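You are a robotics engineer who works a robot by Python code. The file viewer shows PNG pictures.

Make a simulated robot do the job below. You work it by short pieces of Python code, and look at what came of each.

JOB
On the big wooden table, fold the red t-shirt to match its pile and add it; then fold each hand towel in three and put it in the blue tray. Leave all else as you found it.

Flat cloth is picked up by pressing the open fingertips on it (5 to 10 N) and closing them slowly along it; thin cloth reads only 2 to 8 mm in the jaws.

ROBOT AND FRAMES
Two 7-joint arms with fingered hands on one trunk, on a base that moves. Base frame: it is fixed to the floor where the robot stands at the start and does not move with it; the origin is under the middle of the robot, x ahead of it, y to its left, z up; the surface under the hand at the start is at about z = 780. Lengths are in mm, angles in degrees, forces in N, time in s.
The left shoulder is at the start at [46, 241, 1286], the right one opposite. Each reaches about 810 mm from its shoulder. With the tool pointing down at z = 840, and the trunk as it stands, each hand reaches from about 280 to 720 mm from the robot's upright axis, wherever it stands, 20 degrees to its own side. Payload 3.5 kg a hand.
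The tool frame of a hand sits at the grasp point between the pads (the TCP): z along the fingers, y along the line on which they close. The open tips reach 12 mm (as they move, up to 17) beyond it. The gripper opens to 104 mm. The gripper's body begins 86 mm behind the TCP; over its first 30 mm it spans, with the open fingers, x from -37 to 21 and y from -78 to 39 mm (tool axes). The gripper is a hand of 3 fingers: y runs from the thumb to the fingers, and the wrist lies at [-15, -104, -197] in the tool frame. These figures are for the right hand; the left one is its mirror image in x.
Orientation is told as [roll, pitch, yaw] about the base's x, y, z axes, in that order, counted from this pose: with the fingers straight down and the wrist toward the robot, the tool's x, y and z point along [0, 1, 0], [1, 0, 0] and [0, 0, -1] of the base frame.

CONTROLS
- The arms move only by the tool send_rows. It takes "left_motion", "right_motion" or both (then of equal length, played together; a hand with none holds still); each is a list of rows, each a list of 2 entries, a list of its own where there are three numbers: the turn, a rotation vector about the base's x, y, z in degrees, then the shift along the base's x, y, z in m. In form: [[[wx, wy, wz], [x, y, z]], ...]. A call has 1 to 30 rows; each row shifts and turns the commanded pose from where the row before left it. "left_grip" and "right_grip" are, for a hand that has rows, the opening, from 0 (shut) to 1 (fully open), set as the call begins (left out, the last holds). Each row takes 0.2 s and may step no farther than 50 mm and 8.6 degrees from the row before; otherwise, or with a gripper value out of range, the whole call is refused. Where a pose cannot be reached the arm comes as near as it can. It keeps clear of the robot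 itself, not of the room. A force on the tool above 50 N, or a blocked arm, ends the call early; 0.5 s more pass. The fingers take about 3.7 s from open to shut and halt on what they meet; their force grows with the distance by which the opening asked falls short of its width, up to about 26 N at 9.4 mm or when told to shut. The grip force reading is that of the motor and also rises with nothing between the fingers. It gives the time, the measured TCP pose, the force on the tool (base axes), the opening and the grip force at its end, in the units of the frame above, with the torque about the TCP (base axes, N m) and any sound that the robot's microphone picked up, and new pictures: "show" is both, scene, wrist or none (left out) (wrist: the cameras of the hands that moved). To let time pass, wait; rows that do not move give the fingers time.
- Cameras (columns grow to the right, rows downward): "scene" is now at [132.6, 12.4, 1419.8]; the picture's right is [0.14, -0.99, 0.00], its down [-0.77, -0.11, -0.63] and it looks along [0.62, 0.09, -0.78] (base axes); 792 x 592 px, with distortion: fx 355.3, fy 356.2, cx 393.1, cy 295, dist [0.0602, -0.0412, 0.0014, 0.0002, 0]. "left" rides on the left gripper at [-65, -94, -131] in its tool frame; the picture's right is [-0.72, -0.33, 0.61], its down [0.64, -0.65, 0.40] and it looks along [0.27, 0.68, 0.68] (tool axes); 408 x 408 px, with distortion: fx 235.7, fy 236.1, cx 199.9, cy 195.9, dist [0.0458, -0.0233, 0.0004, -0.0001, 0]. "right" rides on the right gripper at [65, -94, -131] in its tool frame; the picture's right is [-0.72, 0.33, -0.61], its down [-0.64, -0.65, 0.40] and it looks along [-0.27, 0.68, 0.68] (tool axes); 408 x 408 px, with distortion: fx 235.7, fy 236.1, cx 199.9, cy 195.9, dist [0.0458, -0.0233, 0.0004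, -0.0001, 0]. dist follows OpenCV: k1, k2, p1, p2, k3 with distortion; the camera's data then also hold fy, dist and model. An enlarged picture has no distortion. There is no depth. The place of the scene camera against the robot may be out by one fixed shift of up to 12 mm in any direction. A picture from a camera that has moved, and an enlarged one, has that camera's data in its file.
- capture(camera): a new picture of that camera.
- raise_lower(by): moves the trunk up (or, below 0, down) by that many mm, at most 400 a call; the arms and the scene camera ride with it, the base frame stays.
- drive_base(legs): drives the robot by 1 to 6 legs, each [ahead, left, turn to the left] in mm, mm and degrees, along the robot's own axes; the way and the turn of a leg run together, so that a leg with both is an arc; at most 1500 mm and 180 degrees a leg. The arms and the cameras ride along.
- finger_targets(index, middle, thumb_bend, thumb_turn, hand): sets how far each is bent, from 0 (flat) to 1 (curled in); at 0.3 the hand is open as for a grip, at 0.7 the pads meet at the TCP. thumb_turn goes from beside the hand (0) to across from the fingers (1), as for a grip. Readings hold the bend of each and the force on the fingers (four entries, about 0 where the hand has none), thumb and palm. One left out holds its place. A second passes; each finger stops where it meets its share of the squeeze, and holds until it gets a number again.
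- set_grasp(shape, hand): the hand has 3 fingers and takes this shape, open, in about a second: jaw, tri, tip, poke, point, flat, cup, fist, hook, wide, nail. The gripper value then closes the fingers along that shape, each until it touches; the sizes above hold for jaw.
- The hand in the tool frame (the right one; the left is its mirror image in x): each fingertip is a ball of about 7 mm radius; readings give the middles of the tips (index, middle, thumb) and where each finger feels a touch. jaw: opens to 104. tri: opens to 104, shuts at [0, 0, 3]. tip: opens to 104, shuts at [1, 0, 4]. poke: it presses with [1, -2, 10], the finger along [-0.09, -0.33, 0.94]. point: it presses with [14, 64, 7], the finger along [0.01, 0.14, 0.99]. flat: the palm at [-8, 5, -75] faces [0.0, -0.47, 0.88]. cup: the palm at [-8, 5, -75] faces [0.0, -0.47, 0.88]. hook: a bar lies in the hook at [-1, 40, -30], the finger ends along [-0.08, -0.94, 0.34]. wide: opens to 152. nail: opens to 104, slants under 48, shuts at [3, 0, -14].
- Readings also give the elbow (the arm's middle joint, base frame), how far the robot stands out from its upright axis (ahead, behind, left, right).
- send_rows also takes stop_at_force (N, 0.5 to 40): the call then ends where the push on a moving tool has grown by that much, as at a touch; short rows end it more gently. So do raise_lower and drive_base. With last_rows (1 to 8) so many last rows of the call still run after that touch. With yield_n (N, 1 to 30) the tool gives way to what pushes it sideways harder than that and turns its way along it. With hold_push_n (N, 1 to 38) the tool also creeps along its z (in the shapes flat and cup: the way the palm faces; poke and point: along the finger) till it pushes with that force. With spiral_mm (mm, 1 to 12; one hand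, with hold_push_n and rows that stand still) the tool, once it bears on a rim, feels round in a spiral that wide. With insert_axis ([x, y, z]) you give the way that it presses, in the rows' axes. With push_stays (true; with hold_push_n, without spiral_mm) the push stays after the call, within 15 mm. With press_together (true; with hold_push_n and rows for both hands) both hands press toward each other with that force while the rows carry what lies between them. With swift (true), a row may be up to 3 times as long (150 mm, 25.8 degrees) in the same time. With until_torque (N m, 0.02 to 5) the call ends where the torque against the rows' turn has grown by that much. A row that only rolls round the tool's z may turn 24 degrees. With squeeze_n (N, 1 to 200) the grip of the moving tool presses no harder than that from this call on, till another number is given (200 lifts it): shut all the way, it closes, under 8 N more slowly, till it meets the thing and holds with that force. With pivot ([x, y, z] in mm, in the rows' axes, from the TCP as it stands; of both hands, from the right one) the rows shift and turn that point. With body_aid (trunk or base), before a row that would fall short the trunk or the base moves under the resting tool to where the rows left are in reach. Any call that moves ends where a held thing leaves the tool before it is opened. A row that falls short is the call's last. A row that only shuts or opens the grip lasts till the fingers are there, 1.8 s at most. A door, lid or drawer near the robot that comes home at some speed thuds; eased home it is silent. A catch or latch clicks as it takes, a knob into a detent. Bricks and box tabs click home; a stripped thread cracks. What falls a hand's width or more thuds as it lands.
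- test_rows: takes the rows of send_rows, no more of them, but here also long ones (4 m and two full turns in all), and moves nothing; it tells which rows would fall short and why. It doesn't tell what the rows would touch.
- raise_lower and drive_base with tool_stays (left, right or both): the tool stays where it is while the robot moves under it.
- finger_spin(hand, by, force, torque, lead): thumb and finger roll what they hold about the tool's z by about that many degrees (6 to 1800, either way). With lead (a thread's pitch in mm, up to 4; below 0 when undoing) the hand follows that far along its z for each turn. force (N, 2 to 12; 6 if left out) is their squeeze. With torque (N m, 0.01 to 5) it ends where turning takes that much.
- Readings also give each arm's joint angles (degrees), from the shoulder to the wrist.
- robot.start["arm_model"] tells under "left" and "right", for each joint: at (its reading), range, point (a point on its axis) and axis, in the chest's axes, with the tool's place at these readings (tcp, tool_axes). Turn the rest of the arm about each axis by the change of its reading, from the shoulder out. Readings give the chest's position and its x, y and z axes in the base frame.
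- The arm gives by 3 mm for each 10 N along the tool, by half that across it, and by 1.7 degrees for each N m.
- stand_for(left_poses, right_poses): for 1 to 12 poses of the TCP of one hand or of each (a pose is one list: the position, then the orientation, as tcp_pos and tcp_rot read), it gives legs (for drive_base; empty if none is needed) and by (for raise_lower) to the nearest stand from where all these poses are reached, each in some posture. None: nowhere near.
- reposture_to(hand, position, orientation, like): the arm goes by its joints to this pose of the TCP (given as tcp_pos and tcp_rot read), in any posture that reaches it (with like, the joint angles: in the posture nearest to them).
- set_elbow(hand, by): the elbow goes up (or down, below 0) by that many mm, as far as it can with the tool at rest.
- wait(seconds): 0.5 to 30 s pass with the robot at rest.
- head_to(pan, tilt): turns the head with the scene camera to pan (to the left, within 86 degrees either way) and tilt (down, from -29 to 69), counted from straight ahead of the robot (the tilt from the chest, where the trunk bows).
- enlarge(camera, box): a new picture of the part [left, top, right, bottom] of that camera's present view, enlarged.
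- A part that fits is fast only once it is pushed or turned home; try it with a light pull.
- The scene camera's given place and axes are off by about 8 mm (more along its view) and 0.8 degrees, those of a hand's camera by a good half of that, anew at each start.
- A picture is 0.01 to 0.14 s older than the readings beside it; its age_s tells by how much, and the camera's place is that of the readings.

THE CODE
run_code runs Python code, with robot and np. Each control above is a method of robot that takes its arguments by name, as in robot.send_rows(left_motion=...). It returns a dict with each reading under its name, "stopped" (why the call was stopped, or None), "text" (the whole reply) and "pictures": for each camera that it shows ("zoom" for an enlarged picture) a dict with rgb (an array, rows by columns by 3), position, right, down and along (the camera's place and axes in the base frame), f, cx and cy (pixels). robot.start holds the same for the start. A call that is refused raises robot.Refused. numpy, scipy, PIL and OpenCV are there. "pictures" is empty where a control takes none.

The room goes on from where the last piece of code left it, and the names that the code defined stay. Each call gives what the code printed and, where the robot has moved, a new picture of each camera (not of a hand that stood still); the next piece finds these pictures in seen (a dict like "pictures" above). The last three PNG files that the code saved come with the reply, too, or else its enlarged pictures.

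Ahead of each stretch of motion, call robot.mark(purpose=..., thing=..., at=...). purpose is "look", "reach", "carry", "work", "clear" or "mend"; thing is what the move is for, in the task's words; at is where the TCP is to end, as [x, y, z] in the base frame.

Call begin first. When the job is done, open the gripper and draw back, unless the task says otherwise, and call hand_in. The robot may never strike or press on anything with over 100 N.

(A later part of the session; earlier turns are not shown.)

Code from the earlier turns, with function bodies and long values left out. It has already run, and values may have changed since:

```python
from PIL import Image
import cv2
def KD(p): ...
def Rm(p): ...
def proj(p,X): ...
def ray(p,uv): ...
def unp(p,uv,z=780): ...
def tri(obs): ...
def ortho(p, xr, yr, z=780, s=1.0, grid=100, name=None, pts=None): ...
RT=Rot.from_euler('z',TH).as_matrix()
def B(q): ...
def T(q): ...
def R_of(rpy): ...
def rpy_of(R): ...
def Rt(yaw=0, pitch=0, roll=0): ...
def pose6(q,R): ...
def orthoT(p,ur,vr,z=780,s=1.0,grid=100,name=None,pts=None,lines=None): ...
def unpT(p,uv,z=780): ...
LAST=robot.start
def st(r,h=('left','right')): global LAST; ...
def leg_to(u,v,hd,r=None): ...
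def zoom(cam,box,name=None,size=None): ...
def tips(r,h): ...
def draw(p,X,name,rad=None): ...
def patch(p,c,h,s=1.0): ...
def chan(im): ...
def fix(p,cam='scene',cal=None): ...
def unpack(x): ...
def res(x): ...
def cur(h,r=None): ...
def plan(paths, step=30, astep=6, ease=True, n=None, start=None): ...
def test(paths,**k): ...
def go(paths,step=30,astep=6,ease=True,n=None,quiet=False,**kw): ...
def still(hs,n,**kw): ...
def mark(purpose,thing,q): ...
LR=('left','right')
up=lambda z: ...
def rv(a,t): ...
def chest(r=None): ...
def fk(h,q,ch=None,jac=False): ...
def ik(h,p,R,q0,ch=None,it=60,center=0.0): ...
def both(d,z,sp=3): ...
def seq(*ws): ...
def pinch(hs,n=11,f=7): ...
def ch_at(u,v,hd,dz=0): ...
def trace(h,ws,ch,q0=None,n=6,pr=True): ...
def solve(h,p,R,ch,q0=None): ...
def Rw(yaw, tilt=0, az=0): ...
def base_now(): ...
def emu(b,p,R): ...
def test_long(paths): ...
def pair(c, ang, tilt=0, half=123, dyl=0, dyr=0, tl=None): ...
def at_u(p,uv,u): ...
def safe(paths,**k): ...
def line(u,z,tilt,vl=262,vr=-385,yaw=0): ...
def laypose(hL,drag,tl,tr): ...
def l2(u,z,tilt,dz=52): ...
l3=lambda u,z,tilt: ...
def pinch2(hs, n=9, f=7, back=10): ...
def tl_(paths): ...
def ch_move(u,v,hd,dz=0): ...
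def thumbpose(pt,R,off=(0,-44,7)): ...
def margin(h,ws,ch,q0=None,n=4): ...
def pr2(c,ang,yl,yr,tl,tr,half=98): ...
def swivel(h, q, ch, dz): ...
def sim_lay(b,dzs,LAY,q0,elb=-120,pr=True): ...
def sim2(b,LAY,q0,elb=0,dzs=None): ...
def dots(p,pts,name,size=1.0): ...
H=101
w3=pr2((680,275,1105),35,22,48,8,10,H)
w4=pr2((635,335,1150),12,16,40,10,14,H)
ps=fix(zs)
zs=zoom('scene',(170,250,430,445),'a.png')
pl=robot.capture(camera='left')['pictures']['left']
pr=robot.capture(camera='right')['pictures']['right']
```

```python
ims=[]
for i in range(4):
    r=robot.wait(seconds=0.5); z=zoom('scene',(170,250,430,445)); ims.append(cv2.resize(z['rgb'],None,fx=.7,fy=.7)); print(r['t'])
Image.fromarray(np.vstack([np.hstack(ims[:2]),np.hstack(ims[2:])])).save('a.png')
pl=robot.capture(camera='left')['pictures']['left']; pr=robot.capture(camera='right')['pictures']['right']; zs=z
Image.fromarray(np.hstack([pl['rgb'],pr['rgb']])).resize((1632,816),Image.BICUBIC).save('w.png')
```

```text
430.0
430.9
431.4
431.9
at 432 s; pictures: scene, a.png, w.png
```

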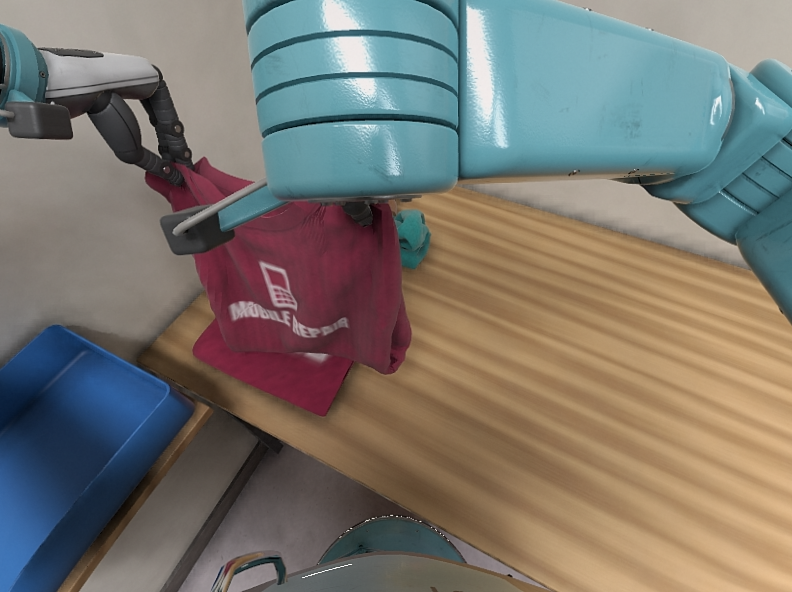

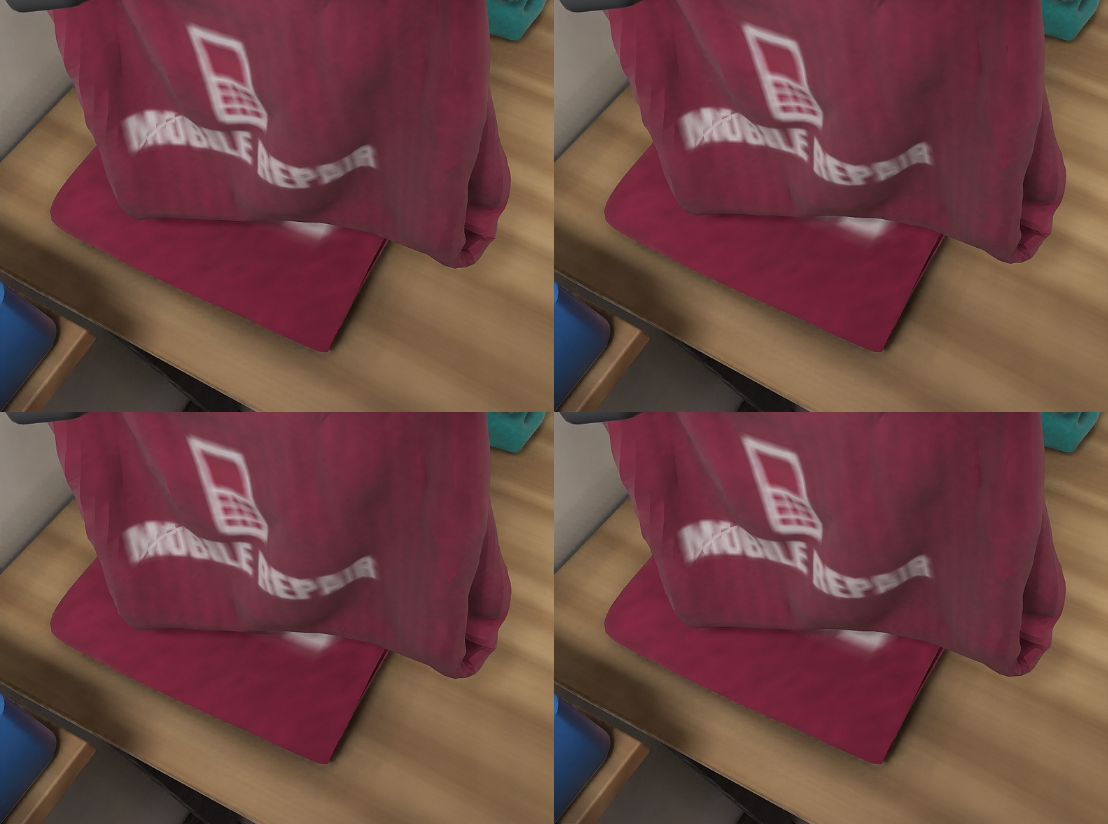

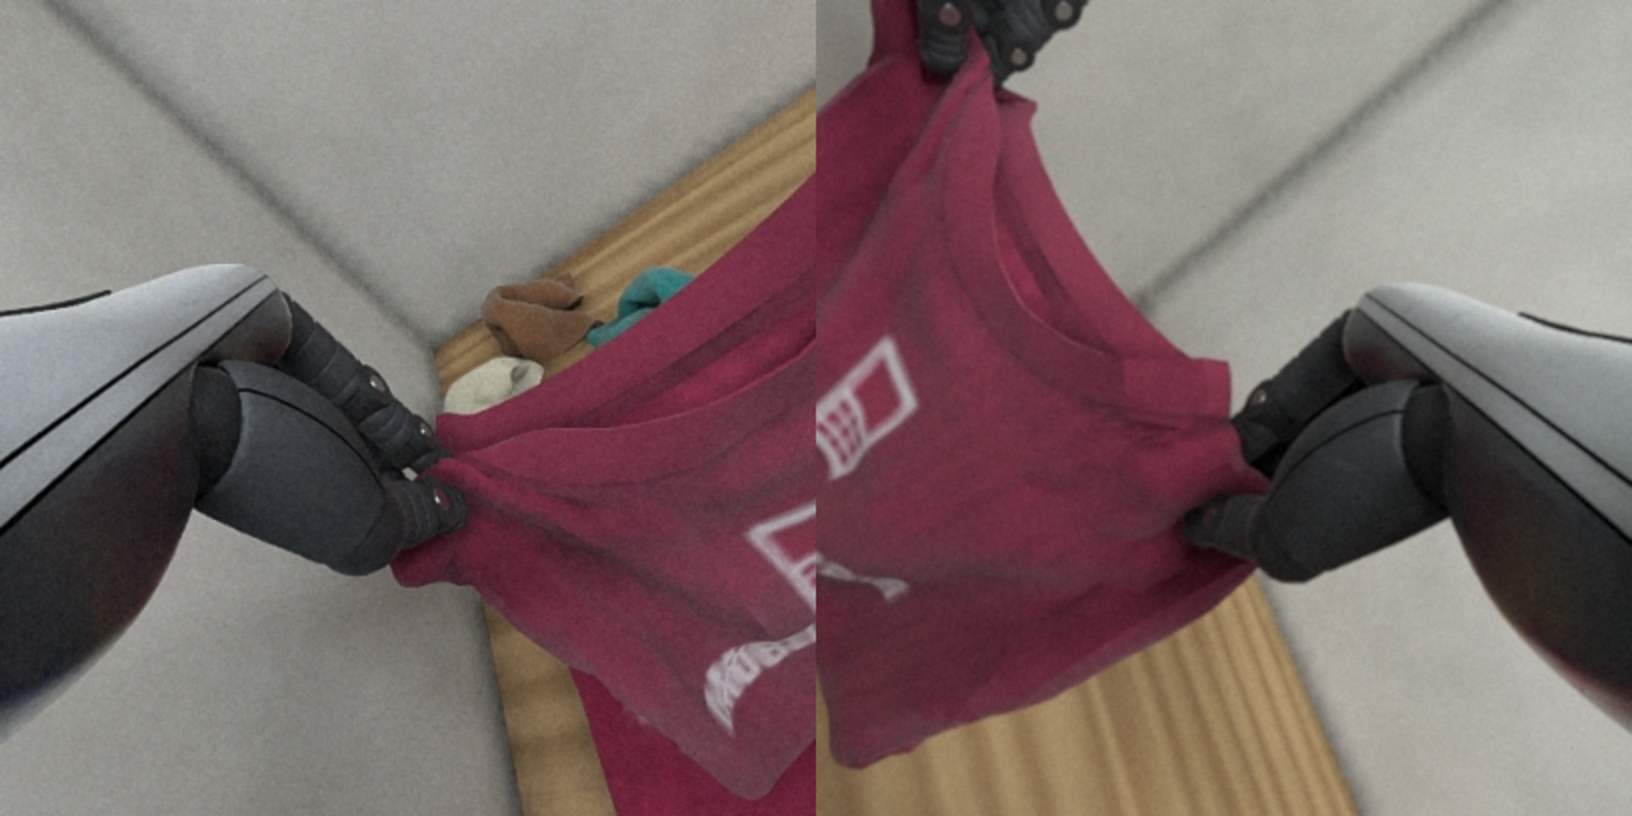

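```python
pl=fix(pl,'left'); pr=fix(pr,'right'); ps=fix(zs)
for obs in ([(ps,(190,310)),(pl,(375,399))],[(ps,(660,378)),(pr,(17,383))]):
    X,e=tri(obs); print(T(X),e)
print(cur('left')[0],cur('right')[0])
LAY=[pr2((650,490,1142),1.7,10,36,8,12,H),pr2((625,503,1108),1.7,10,36,8,12,H),pr2((695,505,1052),1.7,10,30,15,18,H),pr2((790,506,970),1.7,6,22,20,22,H),pr2((868,507,888),1.7,2,16,24,28,H),pr2((905,508,840),1.7,0,14,26,30,H)]
print(tl_(seq(*LAY)))
for h in LR: trace(h,[w[h] for w in LAY],chest())
```

```text
[634.89428305 537.56072154 844.2       ] [array([ 0.9, -0.6]), array([0. , 0.5])]
[701.71744581 284.70622797 868.9       ] [array([ 3.9, -5.4]), array([-3.7,  1.3])]
[ 709.14992609  533.05744749 1149.        ] [ 735.39084501  333.26199165 1150.        ]
every row is in reach
    left [ 647.  591. 1142.] err 0 q [ 64.  76. -39. 127.  74. -72.  33.] elb [ 266.  664. 1222.]
    left [ 622.  604. 1108.] err 0 q [ 57.  87. -41. 130.  74. -59.  32.] elb [ 219.  654. 1243.]
    left [ 692.  606. 1052.] err 0 q [ 51.  74. -46. 123.  54. -50.  37.] elb [ 266.  660. 1191.]
    left [787. 607. 970.] err 0 q [ 49.  54. -52. 101.  43. -38.  28.] elb [ 342.  638. 1120.]
    left [865. 608. 888.] err 0 q [ 53.  38. -61.  71.  50. -19.  11.] elb [ 417.  600. 1088.]
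    left [902. 609. 840.] err 0 q [ 55.  25. -62.  46.  99. -11. -45.] elb [ 470.  558. 1076.]
    right [ 653.  389. 1142.] err 0 q [ 103.  -10.  -82.  108.   54. -111.   96.] elb [ 748.  131. 1293.]
    right [ 628.  402. 1108.] err 0 q [ 105.  -15.  -89.  106.   56. -107.  103.] elb [ 729.  149. 1298.]
    right [ 698.  404. 1052.] err 0 q [ 103.  -12. -102.  103.   47. -101.  107.] elb [ 743.  138. 1281.]
    right [793. 405. 970.] err 0 q [  90.   -7. -110.   90.   31.  -95.  107.] elb [ 760.  118. 1213.]
    right [871. 406. 888.] err 0 q [  73.   -7. -109.   67.   10.  -85.  105.] elb [ 738.  108. 1130.]
    right [908. 407. 840.] err 0 q [  62.  -11. -100.   46.   -5.  -73.  102.] elb [ 700.  115. 1085.]
at 432 s; pictures: scene
```

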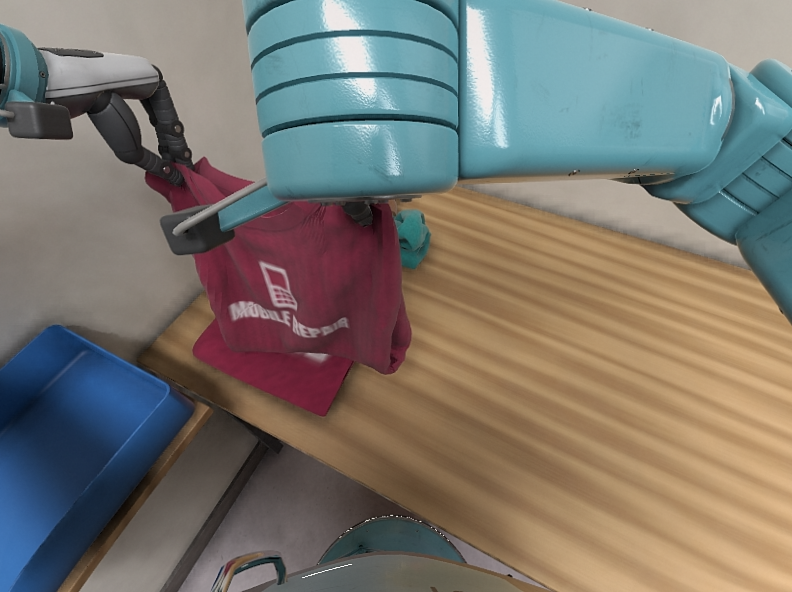

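```python
LAY=[pr2((668,500,1140),1.7,10,34,8,12,H),pr2((652,511,1108),1.7,10,34,8,12,H),pr2((710,510,1050),1.7,8,28,13,16,H),pr2((795,508,965),1.7,4,20,18,20,H)]
r=safe(seq(*LAY),step=20,astep=4)
zs=zoom('scene',(160,170,440,450),'a.png')
orthoT(fix(zs),(560,860),(320,720),z=820,s=2,grid=50,name='p.png')
```

```text
t 436.0 stopped None base [329.4, 205.7, 39.4] T [368. 124.] chest [356.0, 228.0, 1252.0]
  left T [792.6 608.5 965.3] rpyT [ -0.5 -18.3   4.2] F [-0.6  0.2  0. ] w 0.0 gf 26.1 ff [0.1, 0.0, 0.0, 0.1, 0.0, 0.0] 
     q [47.6, 51.4, -48.4, 97.8, 46.8, -40.9, 20.1] elb [ 352.  631. 1111.]
  right T [798.1 406.1 965.1] rpyT [ -6.4 -19.   21.2] F [0.3 0.4 0. ] w 0.0 gf 26.3 ff [0.0, 0.0, 0.0, 0.1, 0.0, 0.0] 
     q [74.1, -3.6, -93.2, 87.8, 13.6, -99.6, 92.2] elb [ 751.   97. 1140.]
at 437 s; pictures: scene, right, left, a.png, p.png
```

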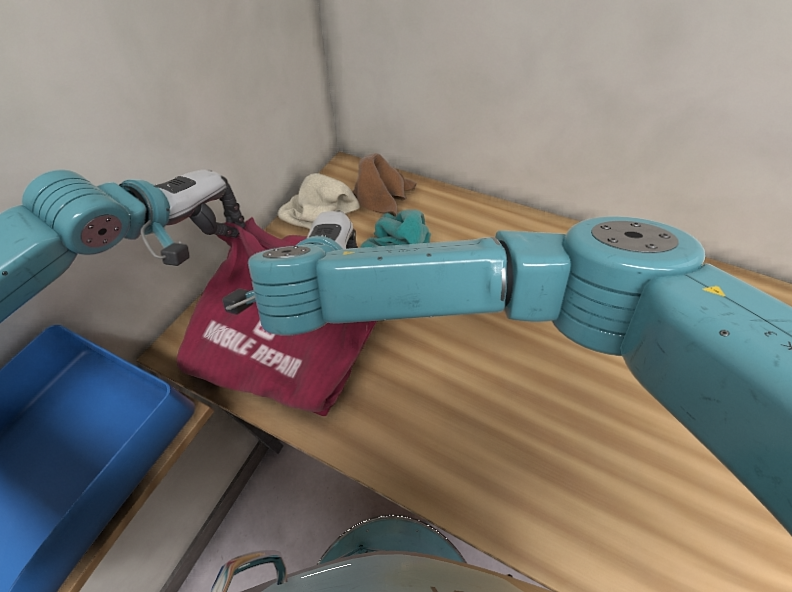

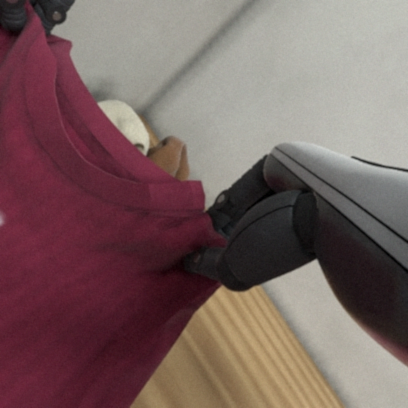

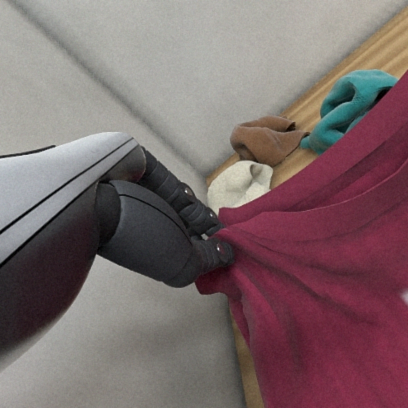

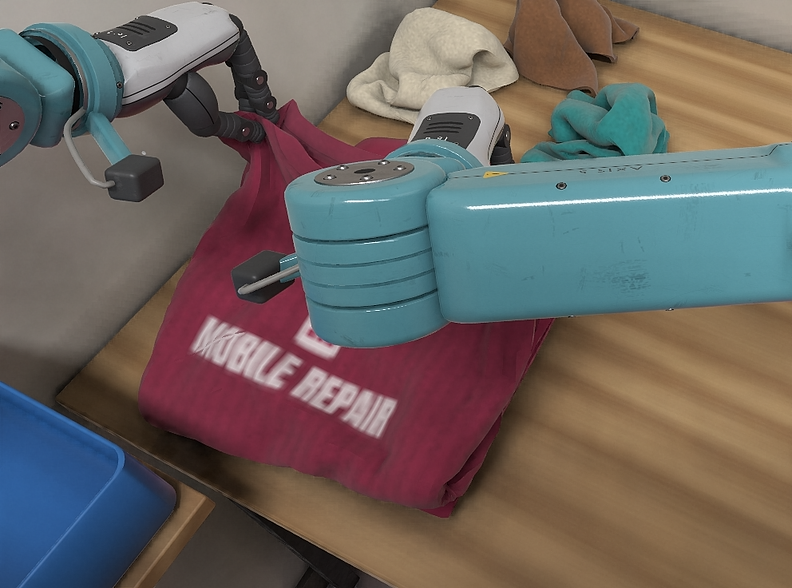

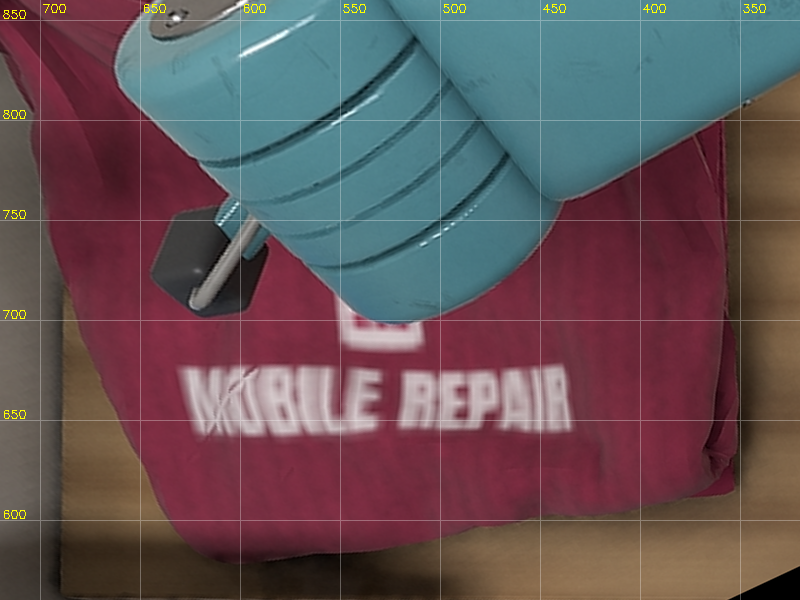

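```python
LAY=[pr2((866,507,895),0.5,0,14,22,24,H),pr2((897,507,856),0,-4,10,22,26,H)]
r=safe(seq(*LAY),step=16,astep=4)
zs=zoom('scene',(160,170,440,450),'a.png')
orthoT(fix(zs),(560,1000),(320,720),z=825,s=1.8,grid=50,name='p.png')
```

```text
t 439.2 stopped None base [329.4, 205.7, 39.4] T [368. 124.] chest [356.1, 228.3, 1251.1]
  left T [896.4 608.  855.6] rpyT [  1.3 -21.6  -4.2] F [-0.7 -0.7  0.3] w 0.0 gf 25.8 ff [0.0, 0.0, 0.1, 0.0, 0.0, 0.1] 
     q [56.5, 26.3, -58.6, 48.6, 87.1, -20.3, -36.6] elb [ 469.  565. 1084.]
  right T [896.6 406.5 856. ] rpyT [ -5.1 -25.6  11.2] F [-0.4  0.8 -0.2] w 0.0 gf 25.8 ff [0.1, 0.1, 0.0, 0.0, 0.0, 0.1] 
     q [61.7, -10.4, -92.6, 50.4, -3.7, -78.1, 98.5] elb [ 704.  112. 1086.]
at 440 s; pictures: scene, right, left, a.png, p.png
```

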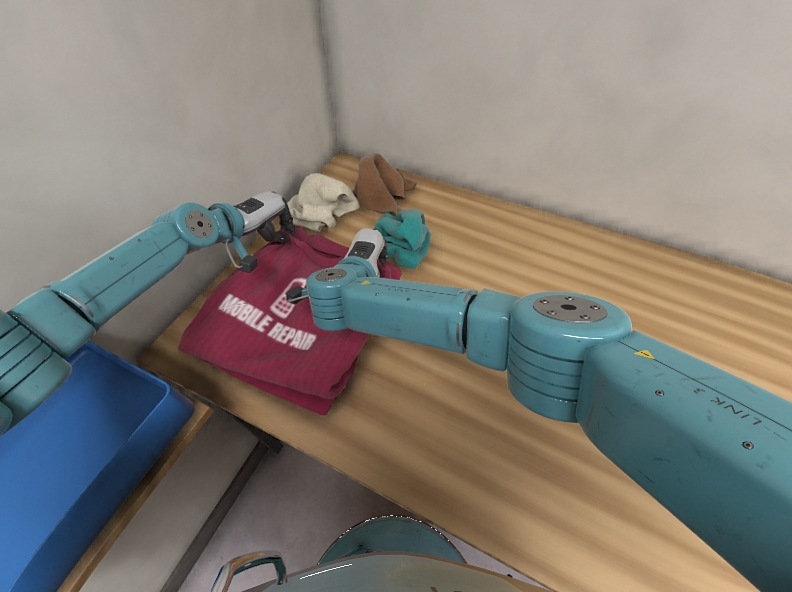

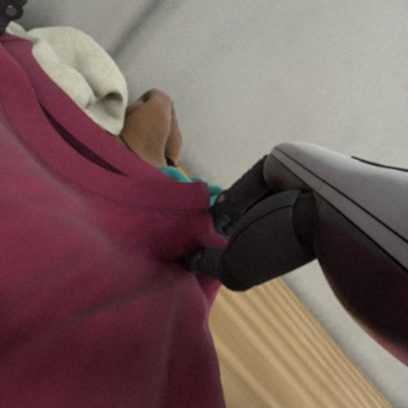

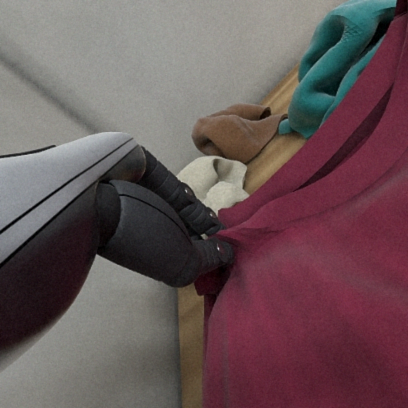

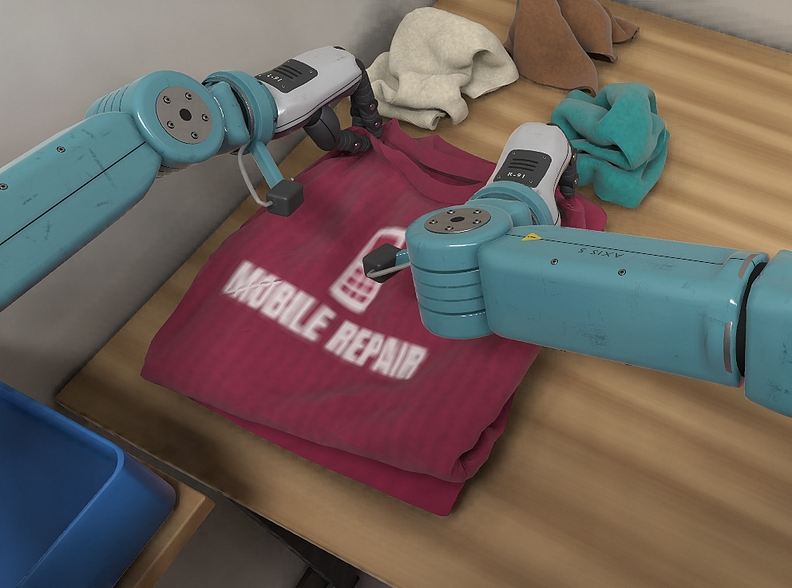

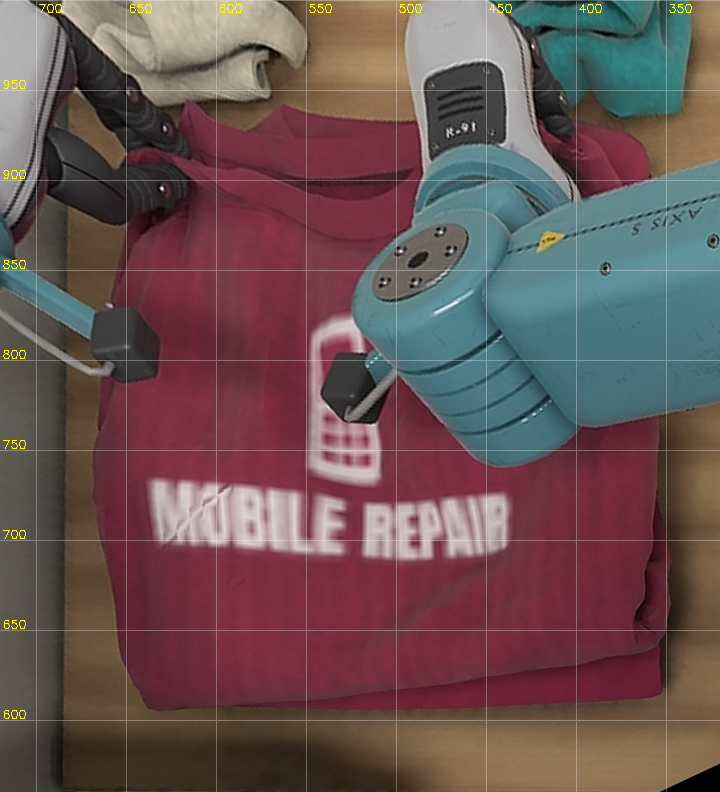

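```python
w={'left':((918,608,840),Rw(-4,24,0)),'right':((897,405,838),Rw(8,24,0))}
r=safe(seq(w),step=9,astep=3)
mark('clear','red t-shirt',(860,500,930))
r=still(LR,5,left_grip=.4,right_grip=.4)
zs=zoom('scene',(160,170,440,450),'a.png')
orthoT(fix(zs),(560,1000),(320,720),z=825,s=1.8,grid=50,name='p.png')
```

```text
t 440.9 stopped None base [329.4, 205.7, 39.4] T [368. 124.] chest [355.7, 228.1, 1251.1]
  left T [917.2 607.8 840.5] rpyT [  1.8 -23.9  -4.5] F [-1.6 -1.2  1.3] w 0.0 gf 25.9 ff [0.0, 0.0, 0.1, 0.1, 0.0, 0.0] 
     q [56.8, 16.1, -46.3, 31.3, 100.8, -22.8, -65.4] elb [ 503.  528. 1080.]
  right T [896.8 404.6 838.9] rpyT [ -3.3 -24.    8.5] F [-0.2  0.9  1.3] w 0.0 gf 26.2 ff [0.1, 0.0, 0.0, 0.0, 0.1, 0.1] 
     q [60.1, -12.0, -91.6, 45.4, -3.8, -75.4, 100.6] elb [ 695.  117. 1082.]
t 443.3 stopped None base [329.4, 205.7, 39.4] T [368. 124.] chest [356.1, 228.2, 1251.1]
  left T [917.7 607.7 840.3] rpyT [  1.9 -24.   -4.5] F [ 0.  -0.4  0.7] w 40.9 gf 0.0 ff [0.0, 0.1, 0.1, 0.0, 0.0, 0.0] 
     q [56.7, 16.1, -46.3, 31.4, 100.8, -22.7, -65.5] elb [ 503.  528. 1080.]
  right T [897.  404.5 838.7] rpyT [ -3.3 -24.    8.5] F [ 0.1 -0.   1. ] w 42.2 gf 0.1 ff [0.0, 0.1, 0.0, 0.1, 0.0, 0.0] 
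     q [60.1, -12.0, -91.6, 45.5, -3.8, -75.4, 100.6] elb [ 695.  117. 1082.]
at 444 s; pictures: scene, right, left, a.png, p.png
```

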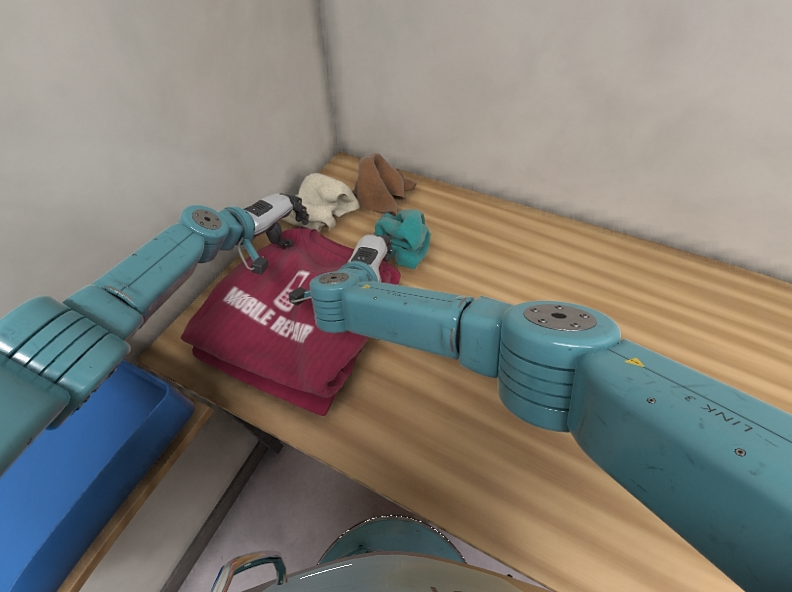

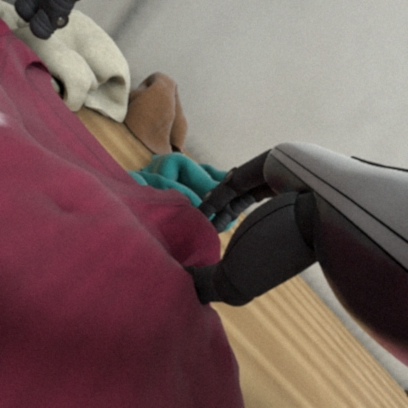

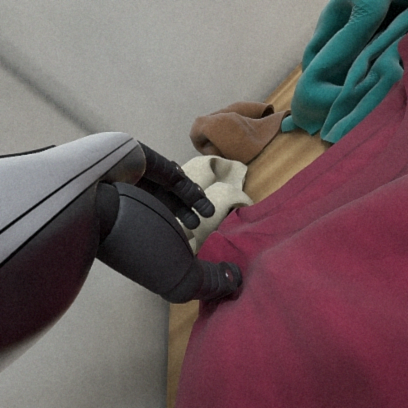

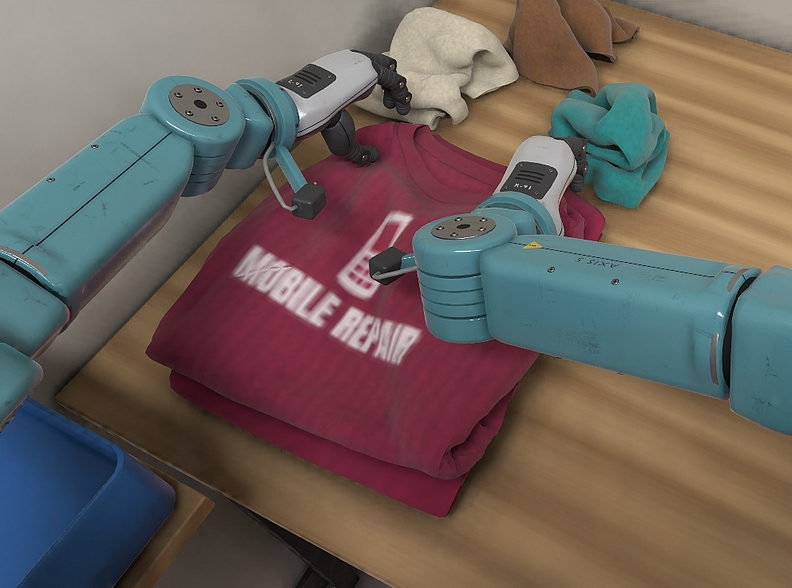

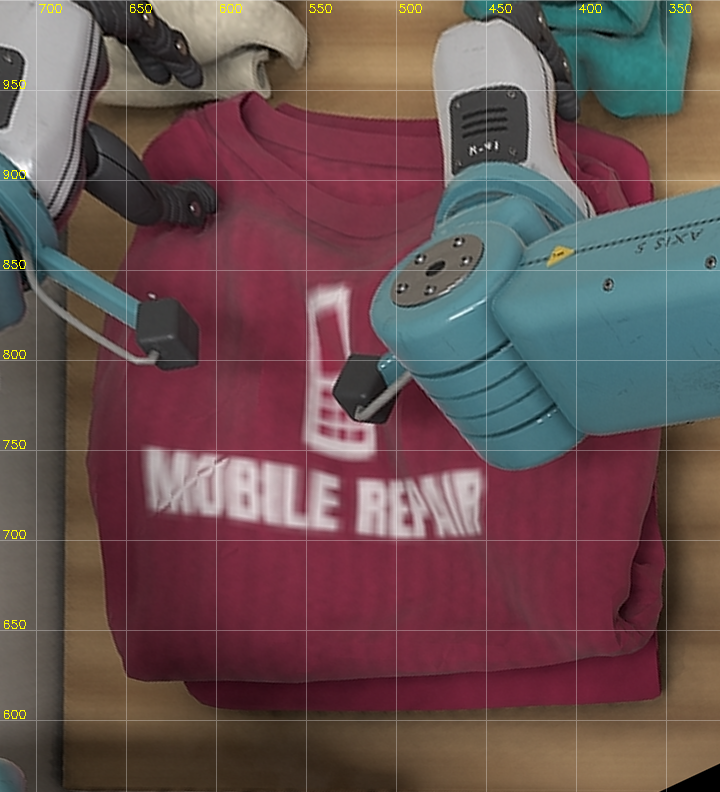

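```python
a={'left':((915,608,875),None),'right':((897,404,875),None)}
b={'left':((880,600,1000),Rw(0,15,0)),'right':((930,290,980),Rw(20,15,20))}
r=safe(seq(a,b),step=25,astep=5)
zs=zoom('scene',(160,190,440,440),'a.png')
orthoT(fix(zs),(560,1000),(320,720),z=825,s=1.8,grid=50,name='p.png')
```

```text
t 450.5 stopped None base [329.4, 205.7, 39.4] T [368. 124.] chest [356.1, 228.1, 1251.5]
  left T [ 880.3  599.7 1000.1] rpyT [  0.1 -14.8  -0.1] F [-0.1  0.4 -0.5] w 39.7 gf 0.0 ff [0.0, 0.1, 0.0, 0.0, 0.0, 0.0] 
     q [70.3, 38.5, -64.0, 75.7, 61.7, -42.7, 9.0] elb [ 449.  618. 1154.]
  right T [930.4 290.2 979.7] rpyT [  0.2 -14.7  20. ] F [ 0.1  1.1 -0.7] w 41.9 gf 0.1 ff [0.1, 0.0, 0.0, 0.1, 0.0, 0.0] 
     q [70.9, 27.1, -79.2, 101.4, 18.0, -82.1, 79.7] elb [ 804.  -55. 1138.]
at 451 s; pictures: scene, right, left, a.png, p.png
```

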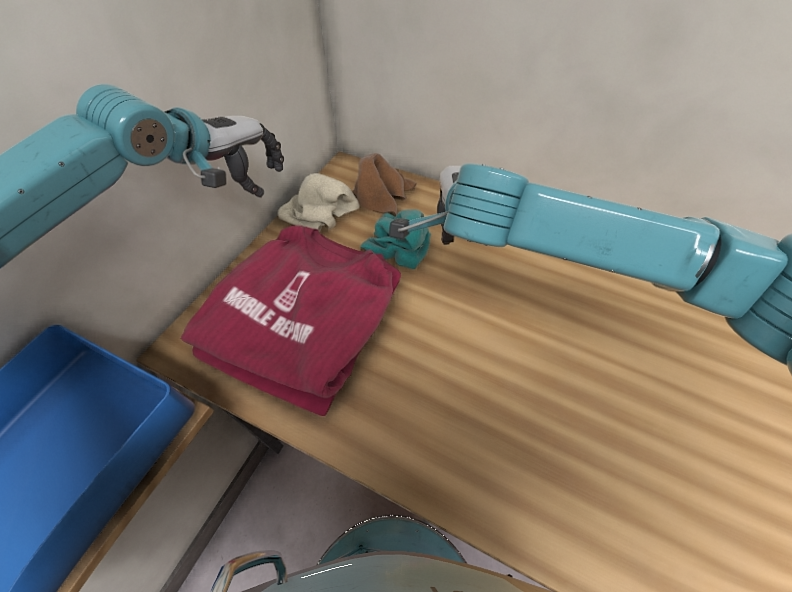

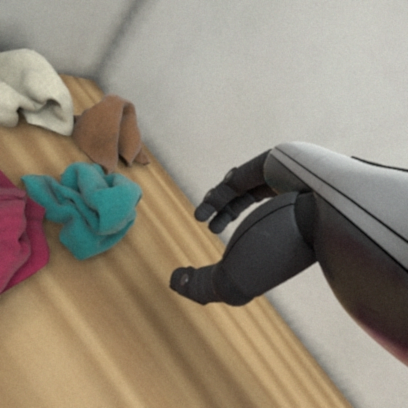

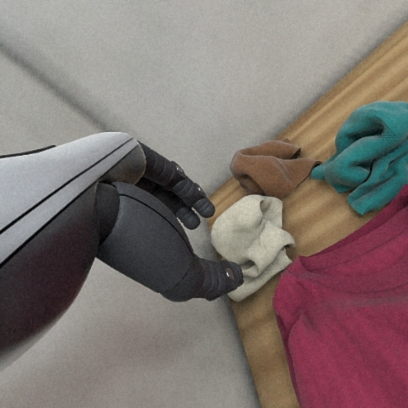

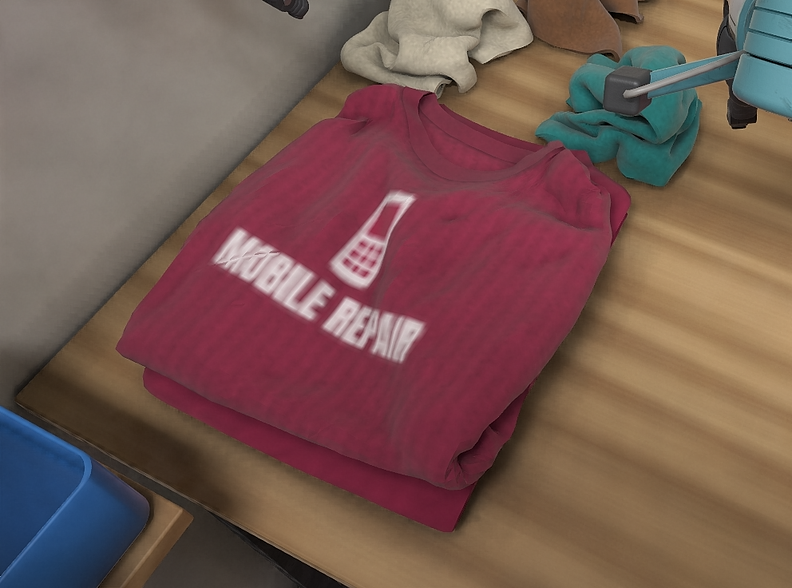

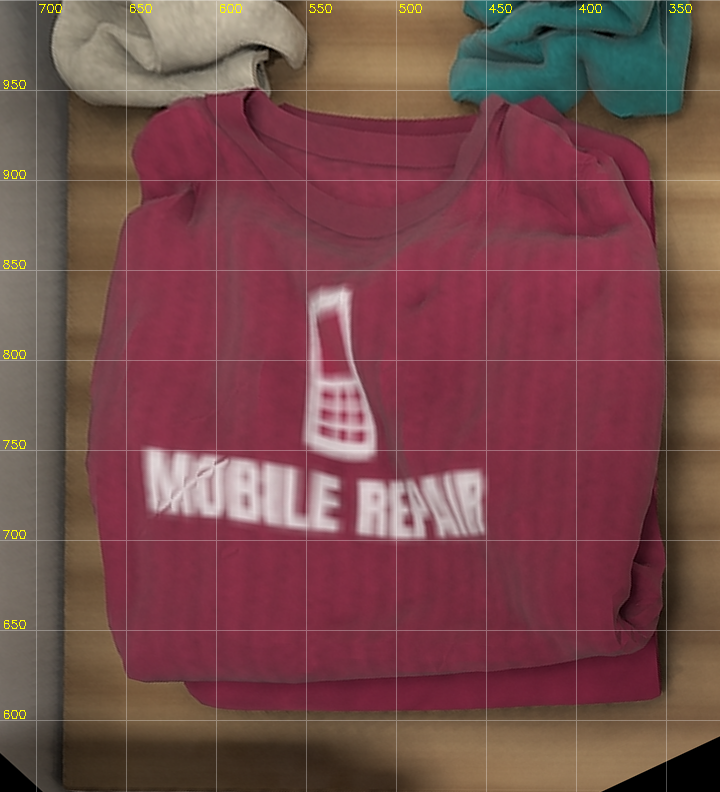

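```python
pl=fix(seen['left'],'left'); print(T(pl['position']), T(fix(zs)['position']))
o1=orthoT(pl,(700,1000),(420,720),z=830,s=2,grid=50); o2=orthoT(fix(zs),(700,1000),(420,720),z=830,s=2,grid=50)
Image.fromarray(np.hstack([o1,o2])).save('o.png')
zt=zoom('scene',(270,140,450,280),'a.png')
zl=zoom('left',(190,80,408,310),'b.png',size=2)
```

```text
[ 760.33579108  540.26609561 1103.95657411] [ 508.13688988  189.98046582 1380.37434555]
at 451 s; pictures: o.png, a.png, b.png
```

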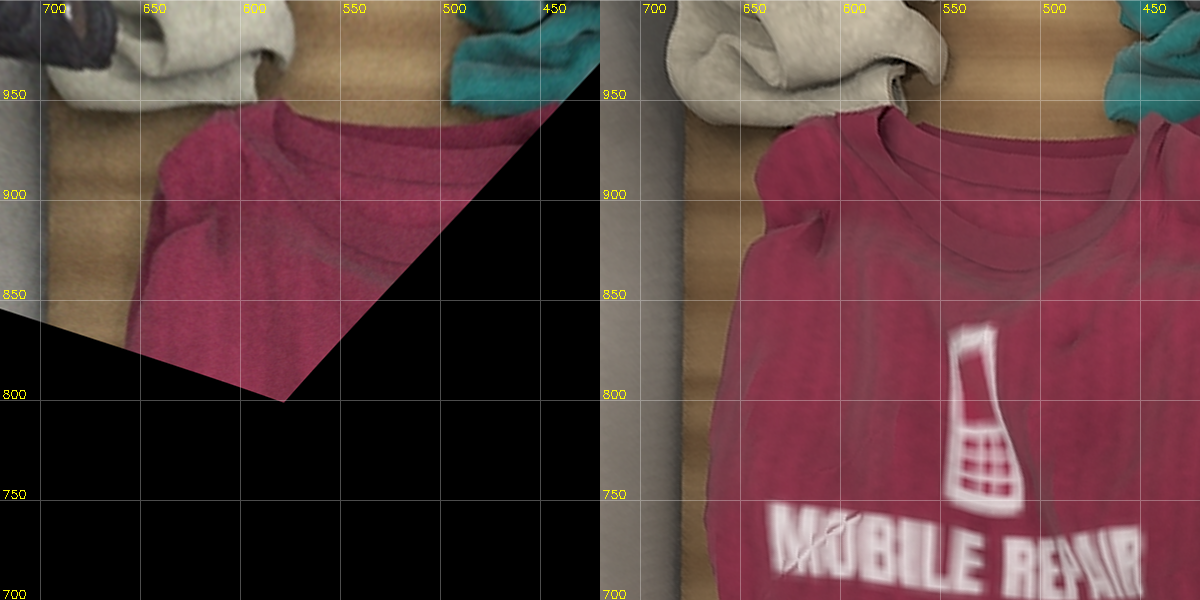

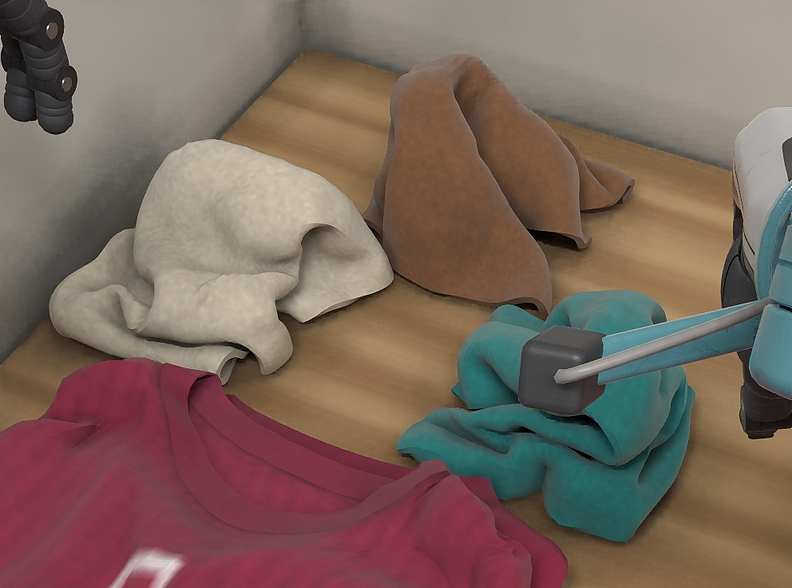

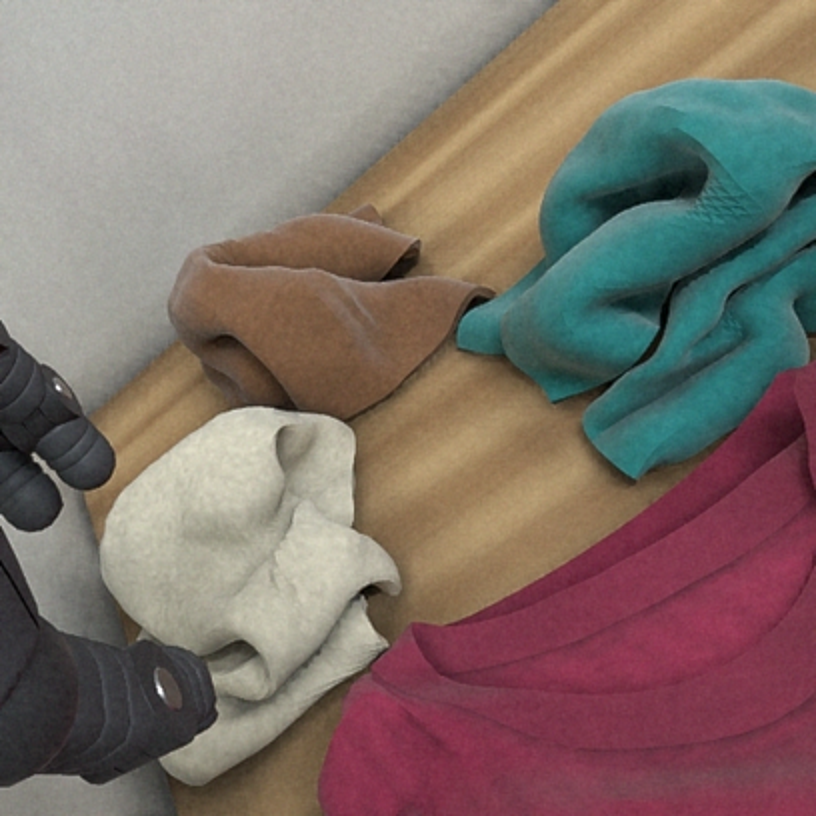

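```python
Rn=Rw(6,14,60)
N=[((790,668,925),Rn),((750,690,850),Rn),((747,690,826),Rn),((747,650,826),Rn),((750,672,840),Rn),((800,640,950),Rw(6,14,40))]
print(tl_({'left':N}))
q=np.array(LAST['left_joint angles'],float)
for w in N:
    q,e=trace('left',[w],chest(),q0=q); print('      wrist',np.round(fk('left',q)[2][5]),np.round(fk('left',q)[2][6]))
R=RT.T@Rn; print([np.round(np.array(N[3][0])+R@np.array(t)) for t in ([-6,46,3],[11,46,4],[0,-47,2])])
```

```text
every row is in reach
    left [790 668 925] err 0 q [ 60.  50. -65.  86.  43. -45.  20.] elb [ 383.  637. 1136.]
      wrist [ 661.  632. 1104.] [ 699.  644. 1067.]
    left [750 690 850] err 0 q [ 51.  52. -65.  81.  40. -33.  19.] elb [ 355.  632. 1113.]
      wrist [ 621.  654. 1029.] [659. 666. 992.]
    left [747 690 826] err 0 q [ 48.  50. -63.  78.  39. -30.  18.] elb [ 357.  625. 1100.]
      wrist [ 618.  654. 1005.] [656. 666. 968.]
    left [747 650 826] err 0 q [ 43.  49. -59.  86.  29. -36.  26.] elb [ 350.  617. 1086.]
      wrist [ 618.  614. 1005.] [656. 626. 968.]
    left [750 672 840] err 0 q [ 46.  50. -59.  83.  35. -35.  21.] elb [ 353.  623. 1096.]
      wrist [ 621.  636. 1019.] [659. 648. 982.]
    left [800 640 950] err 0 q [ 55.  48. -56.  91.  42. -48.  20.] elb [ 380.  631. 1122.]
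      wrist [ 660.  615. 1122.] [ 700.  625. 1087.]
[array([793., 649., 828.]), array([792., 666., 831.]), array([701., 646., 817.])]
at 451 s; pictures: scene
```

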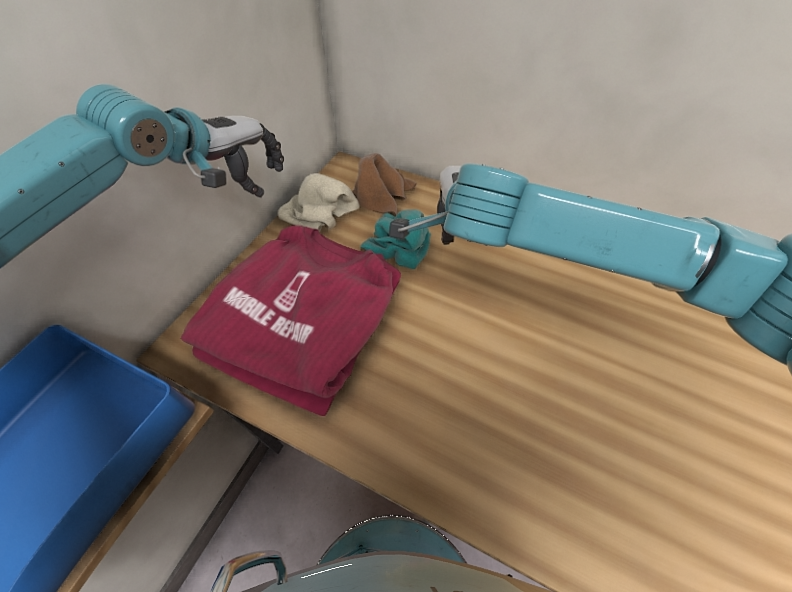

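```python
Rn=Rw(5,13,78)
N=[((790,668,925),Rn),((750,690,850),Rn),((747,688,823),Rn),((747,650,823),Rn)]
mark('work','red t-shirt',N[-1][0])
r=safe({'left':N[:3]},step=25,astep=4,left_grip=.75)
r=safe({'left':N[3:]},step=9,astep=4)
zs=zoom('scene',(160,190,440,440),'a.png')
orthoT(fix(zs),(560,1000),(320,720),z=830,s=1.8,grid=50,name='p.png')
```

```text
t 453.4 stopped None base [329.4, 205.7, 39.4] T [368. 124.] chest [355.9, 228.2, 1251.6]
  left T [747.1 688.5 823.1] rpyT [12.5 -4.2  4.3] F [ 0.1 -0.1  0.3] w 76.6 gf 0.1 ff [0.1, 0.1, 0.1, 0.0, 0.1, 0.0] 
     q [54.2, 49.5, -71.8, 76.6, 41.7, -32.1, 18.7] elb [ 372.  629. 1114.]
t 454.9 stopped None base [329.4, 205.7, 39.4] T [368. 124.] chest [356.0, 228.2, 1251.6]
  left T [747.  650.5 823.1] rpyT [12.4 -3.8  4.9] F [0.1 1.4 0.2] w 76.6 gf 0.0 ff [0.1, 0.0, 0.1, 0.1, 0.1, 0.0] 
     q [51.1, 48.6, -69.3, 83.9, 32.9, -38.5, 27.1] elb [ 369.  625. 1104.]
at 456 s; pictures: scene, left, a.png, p.png
```

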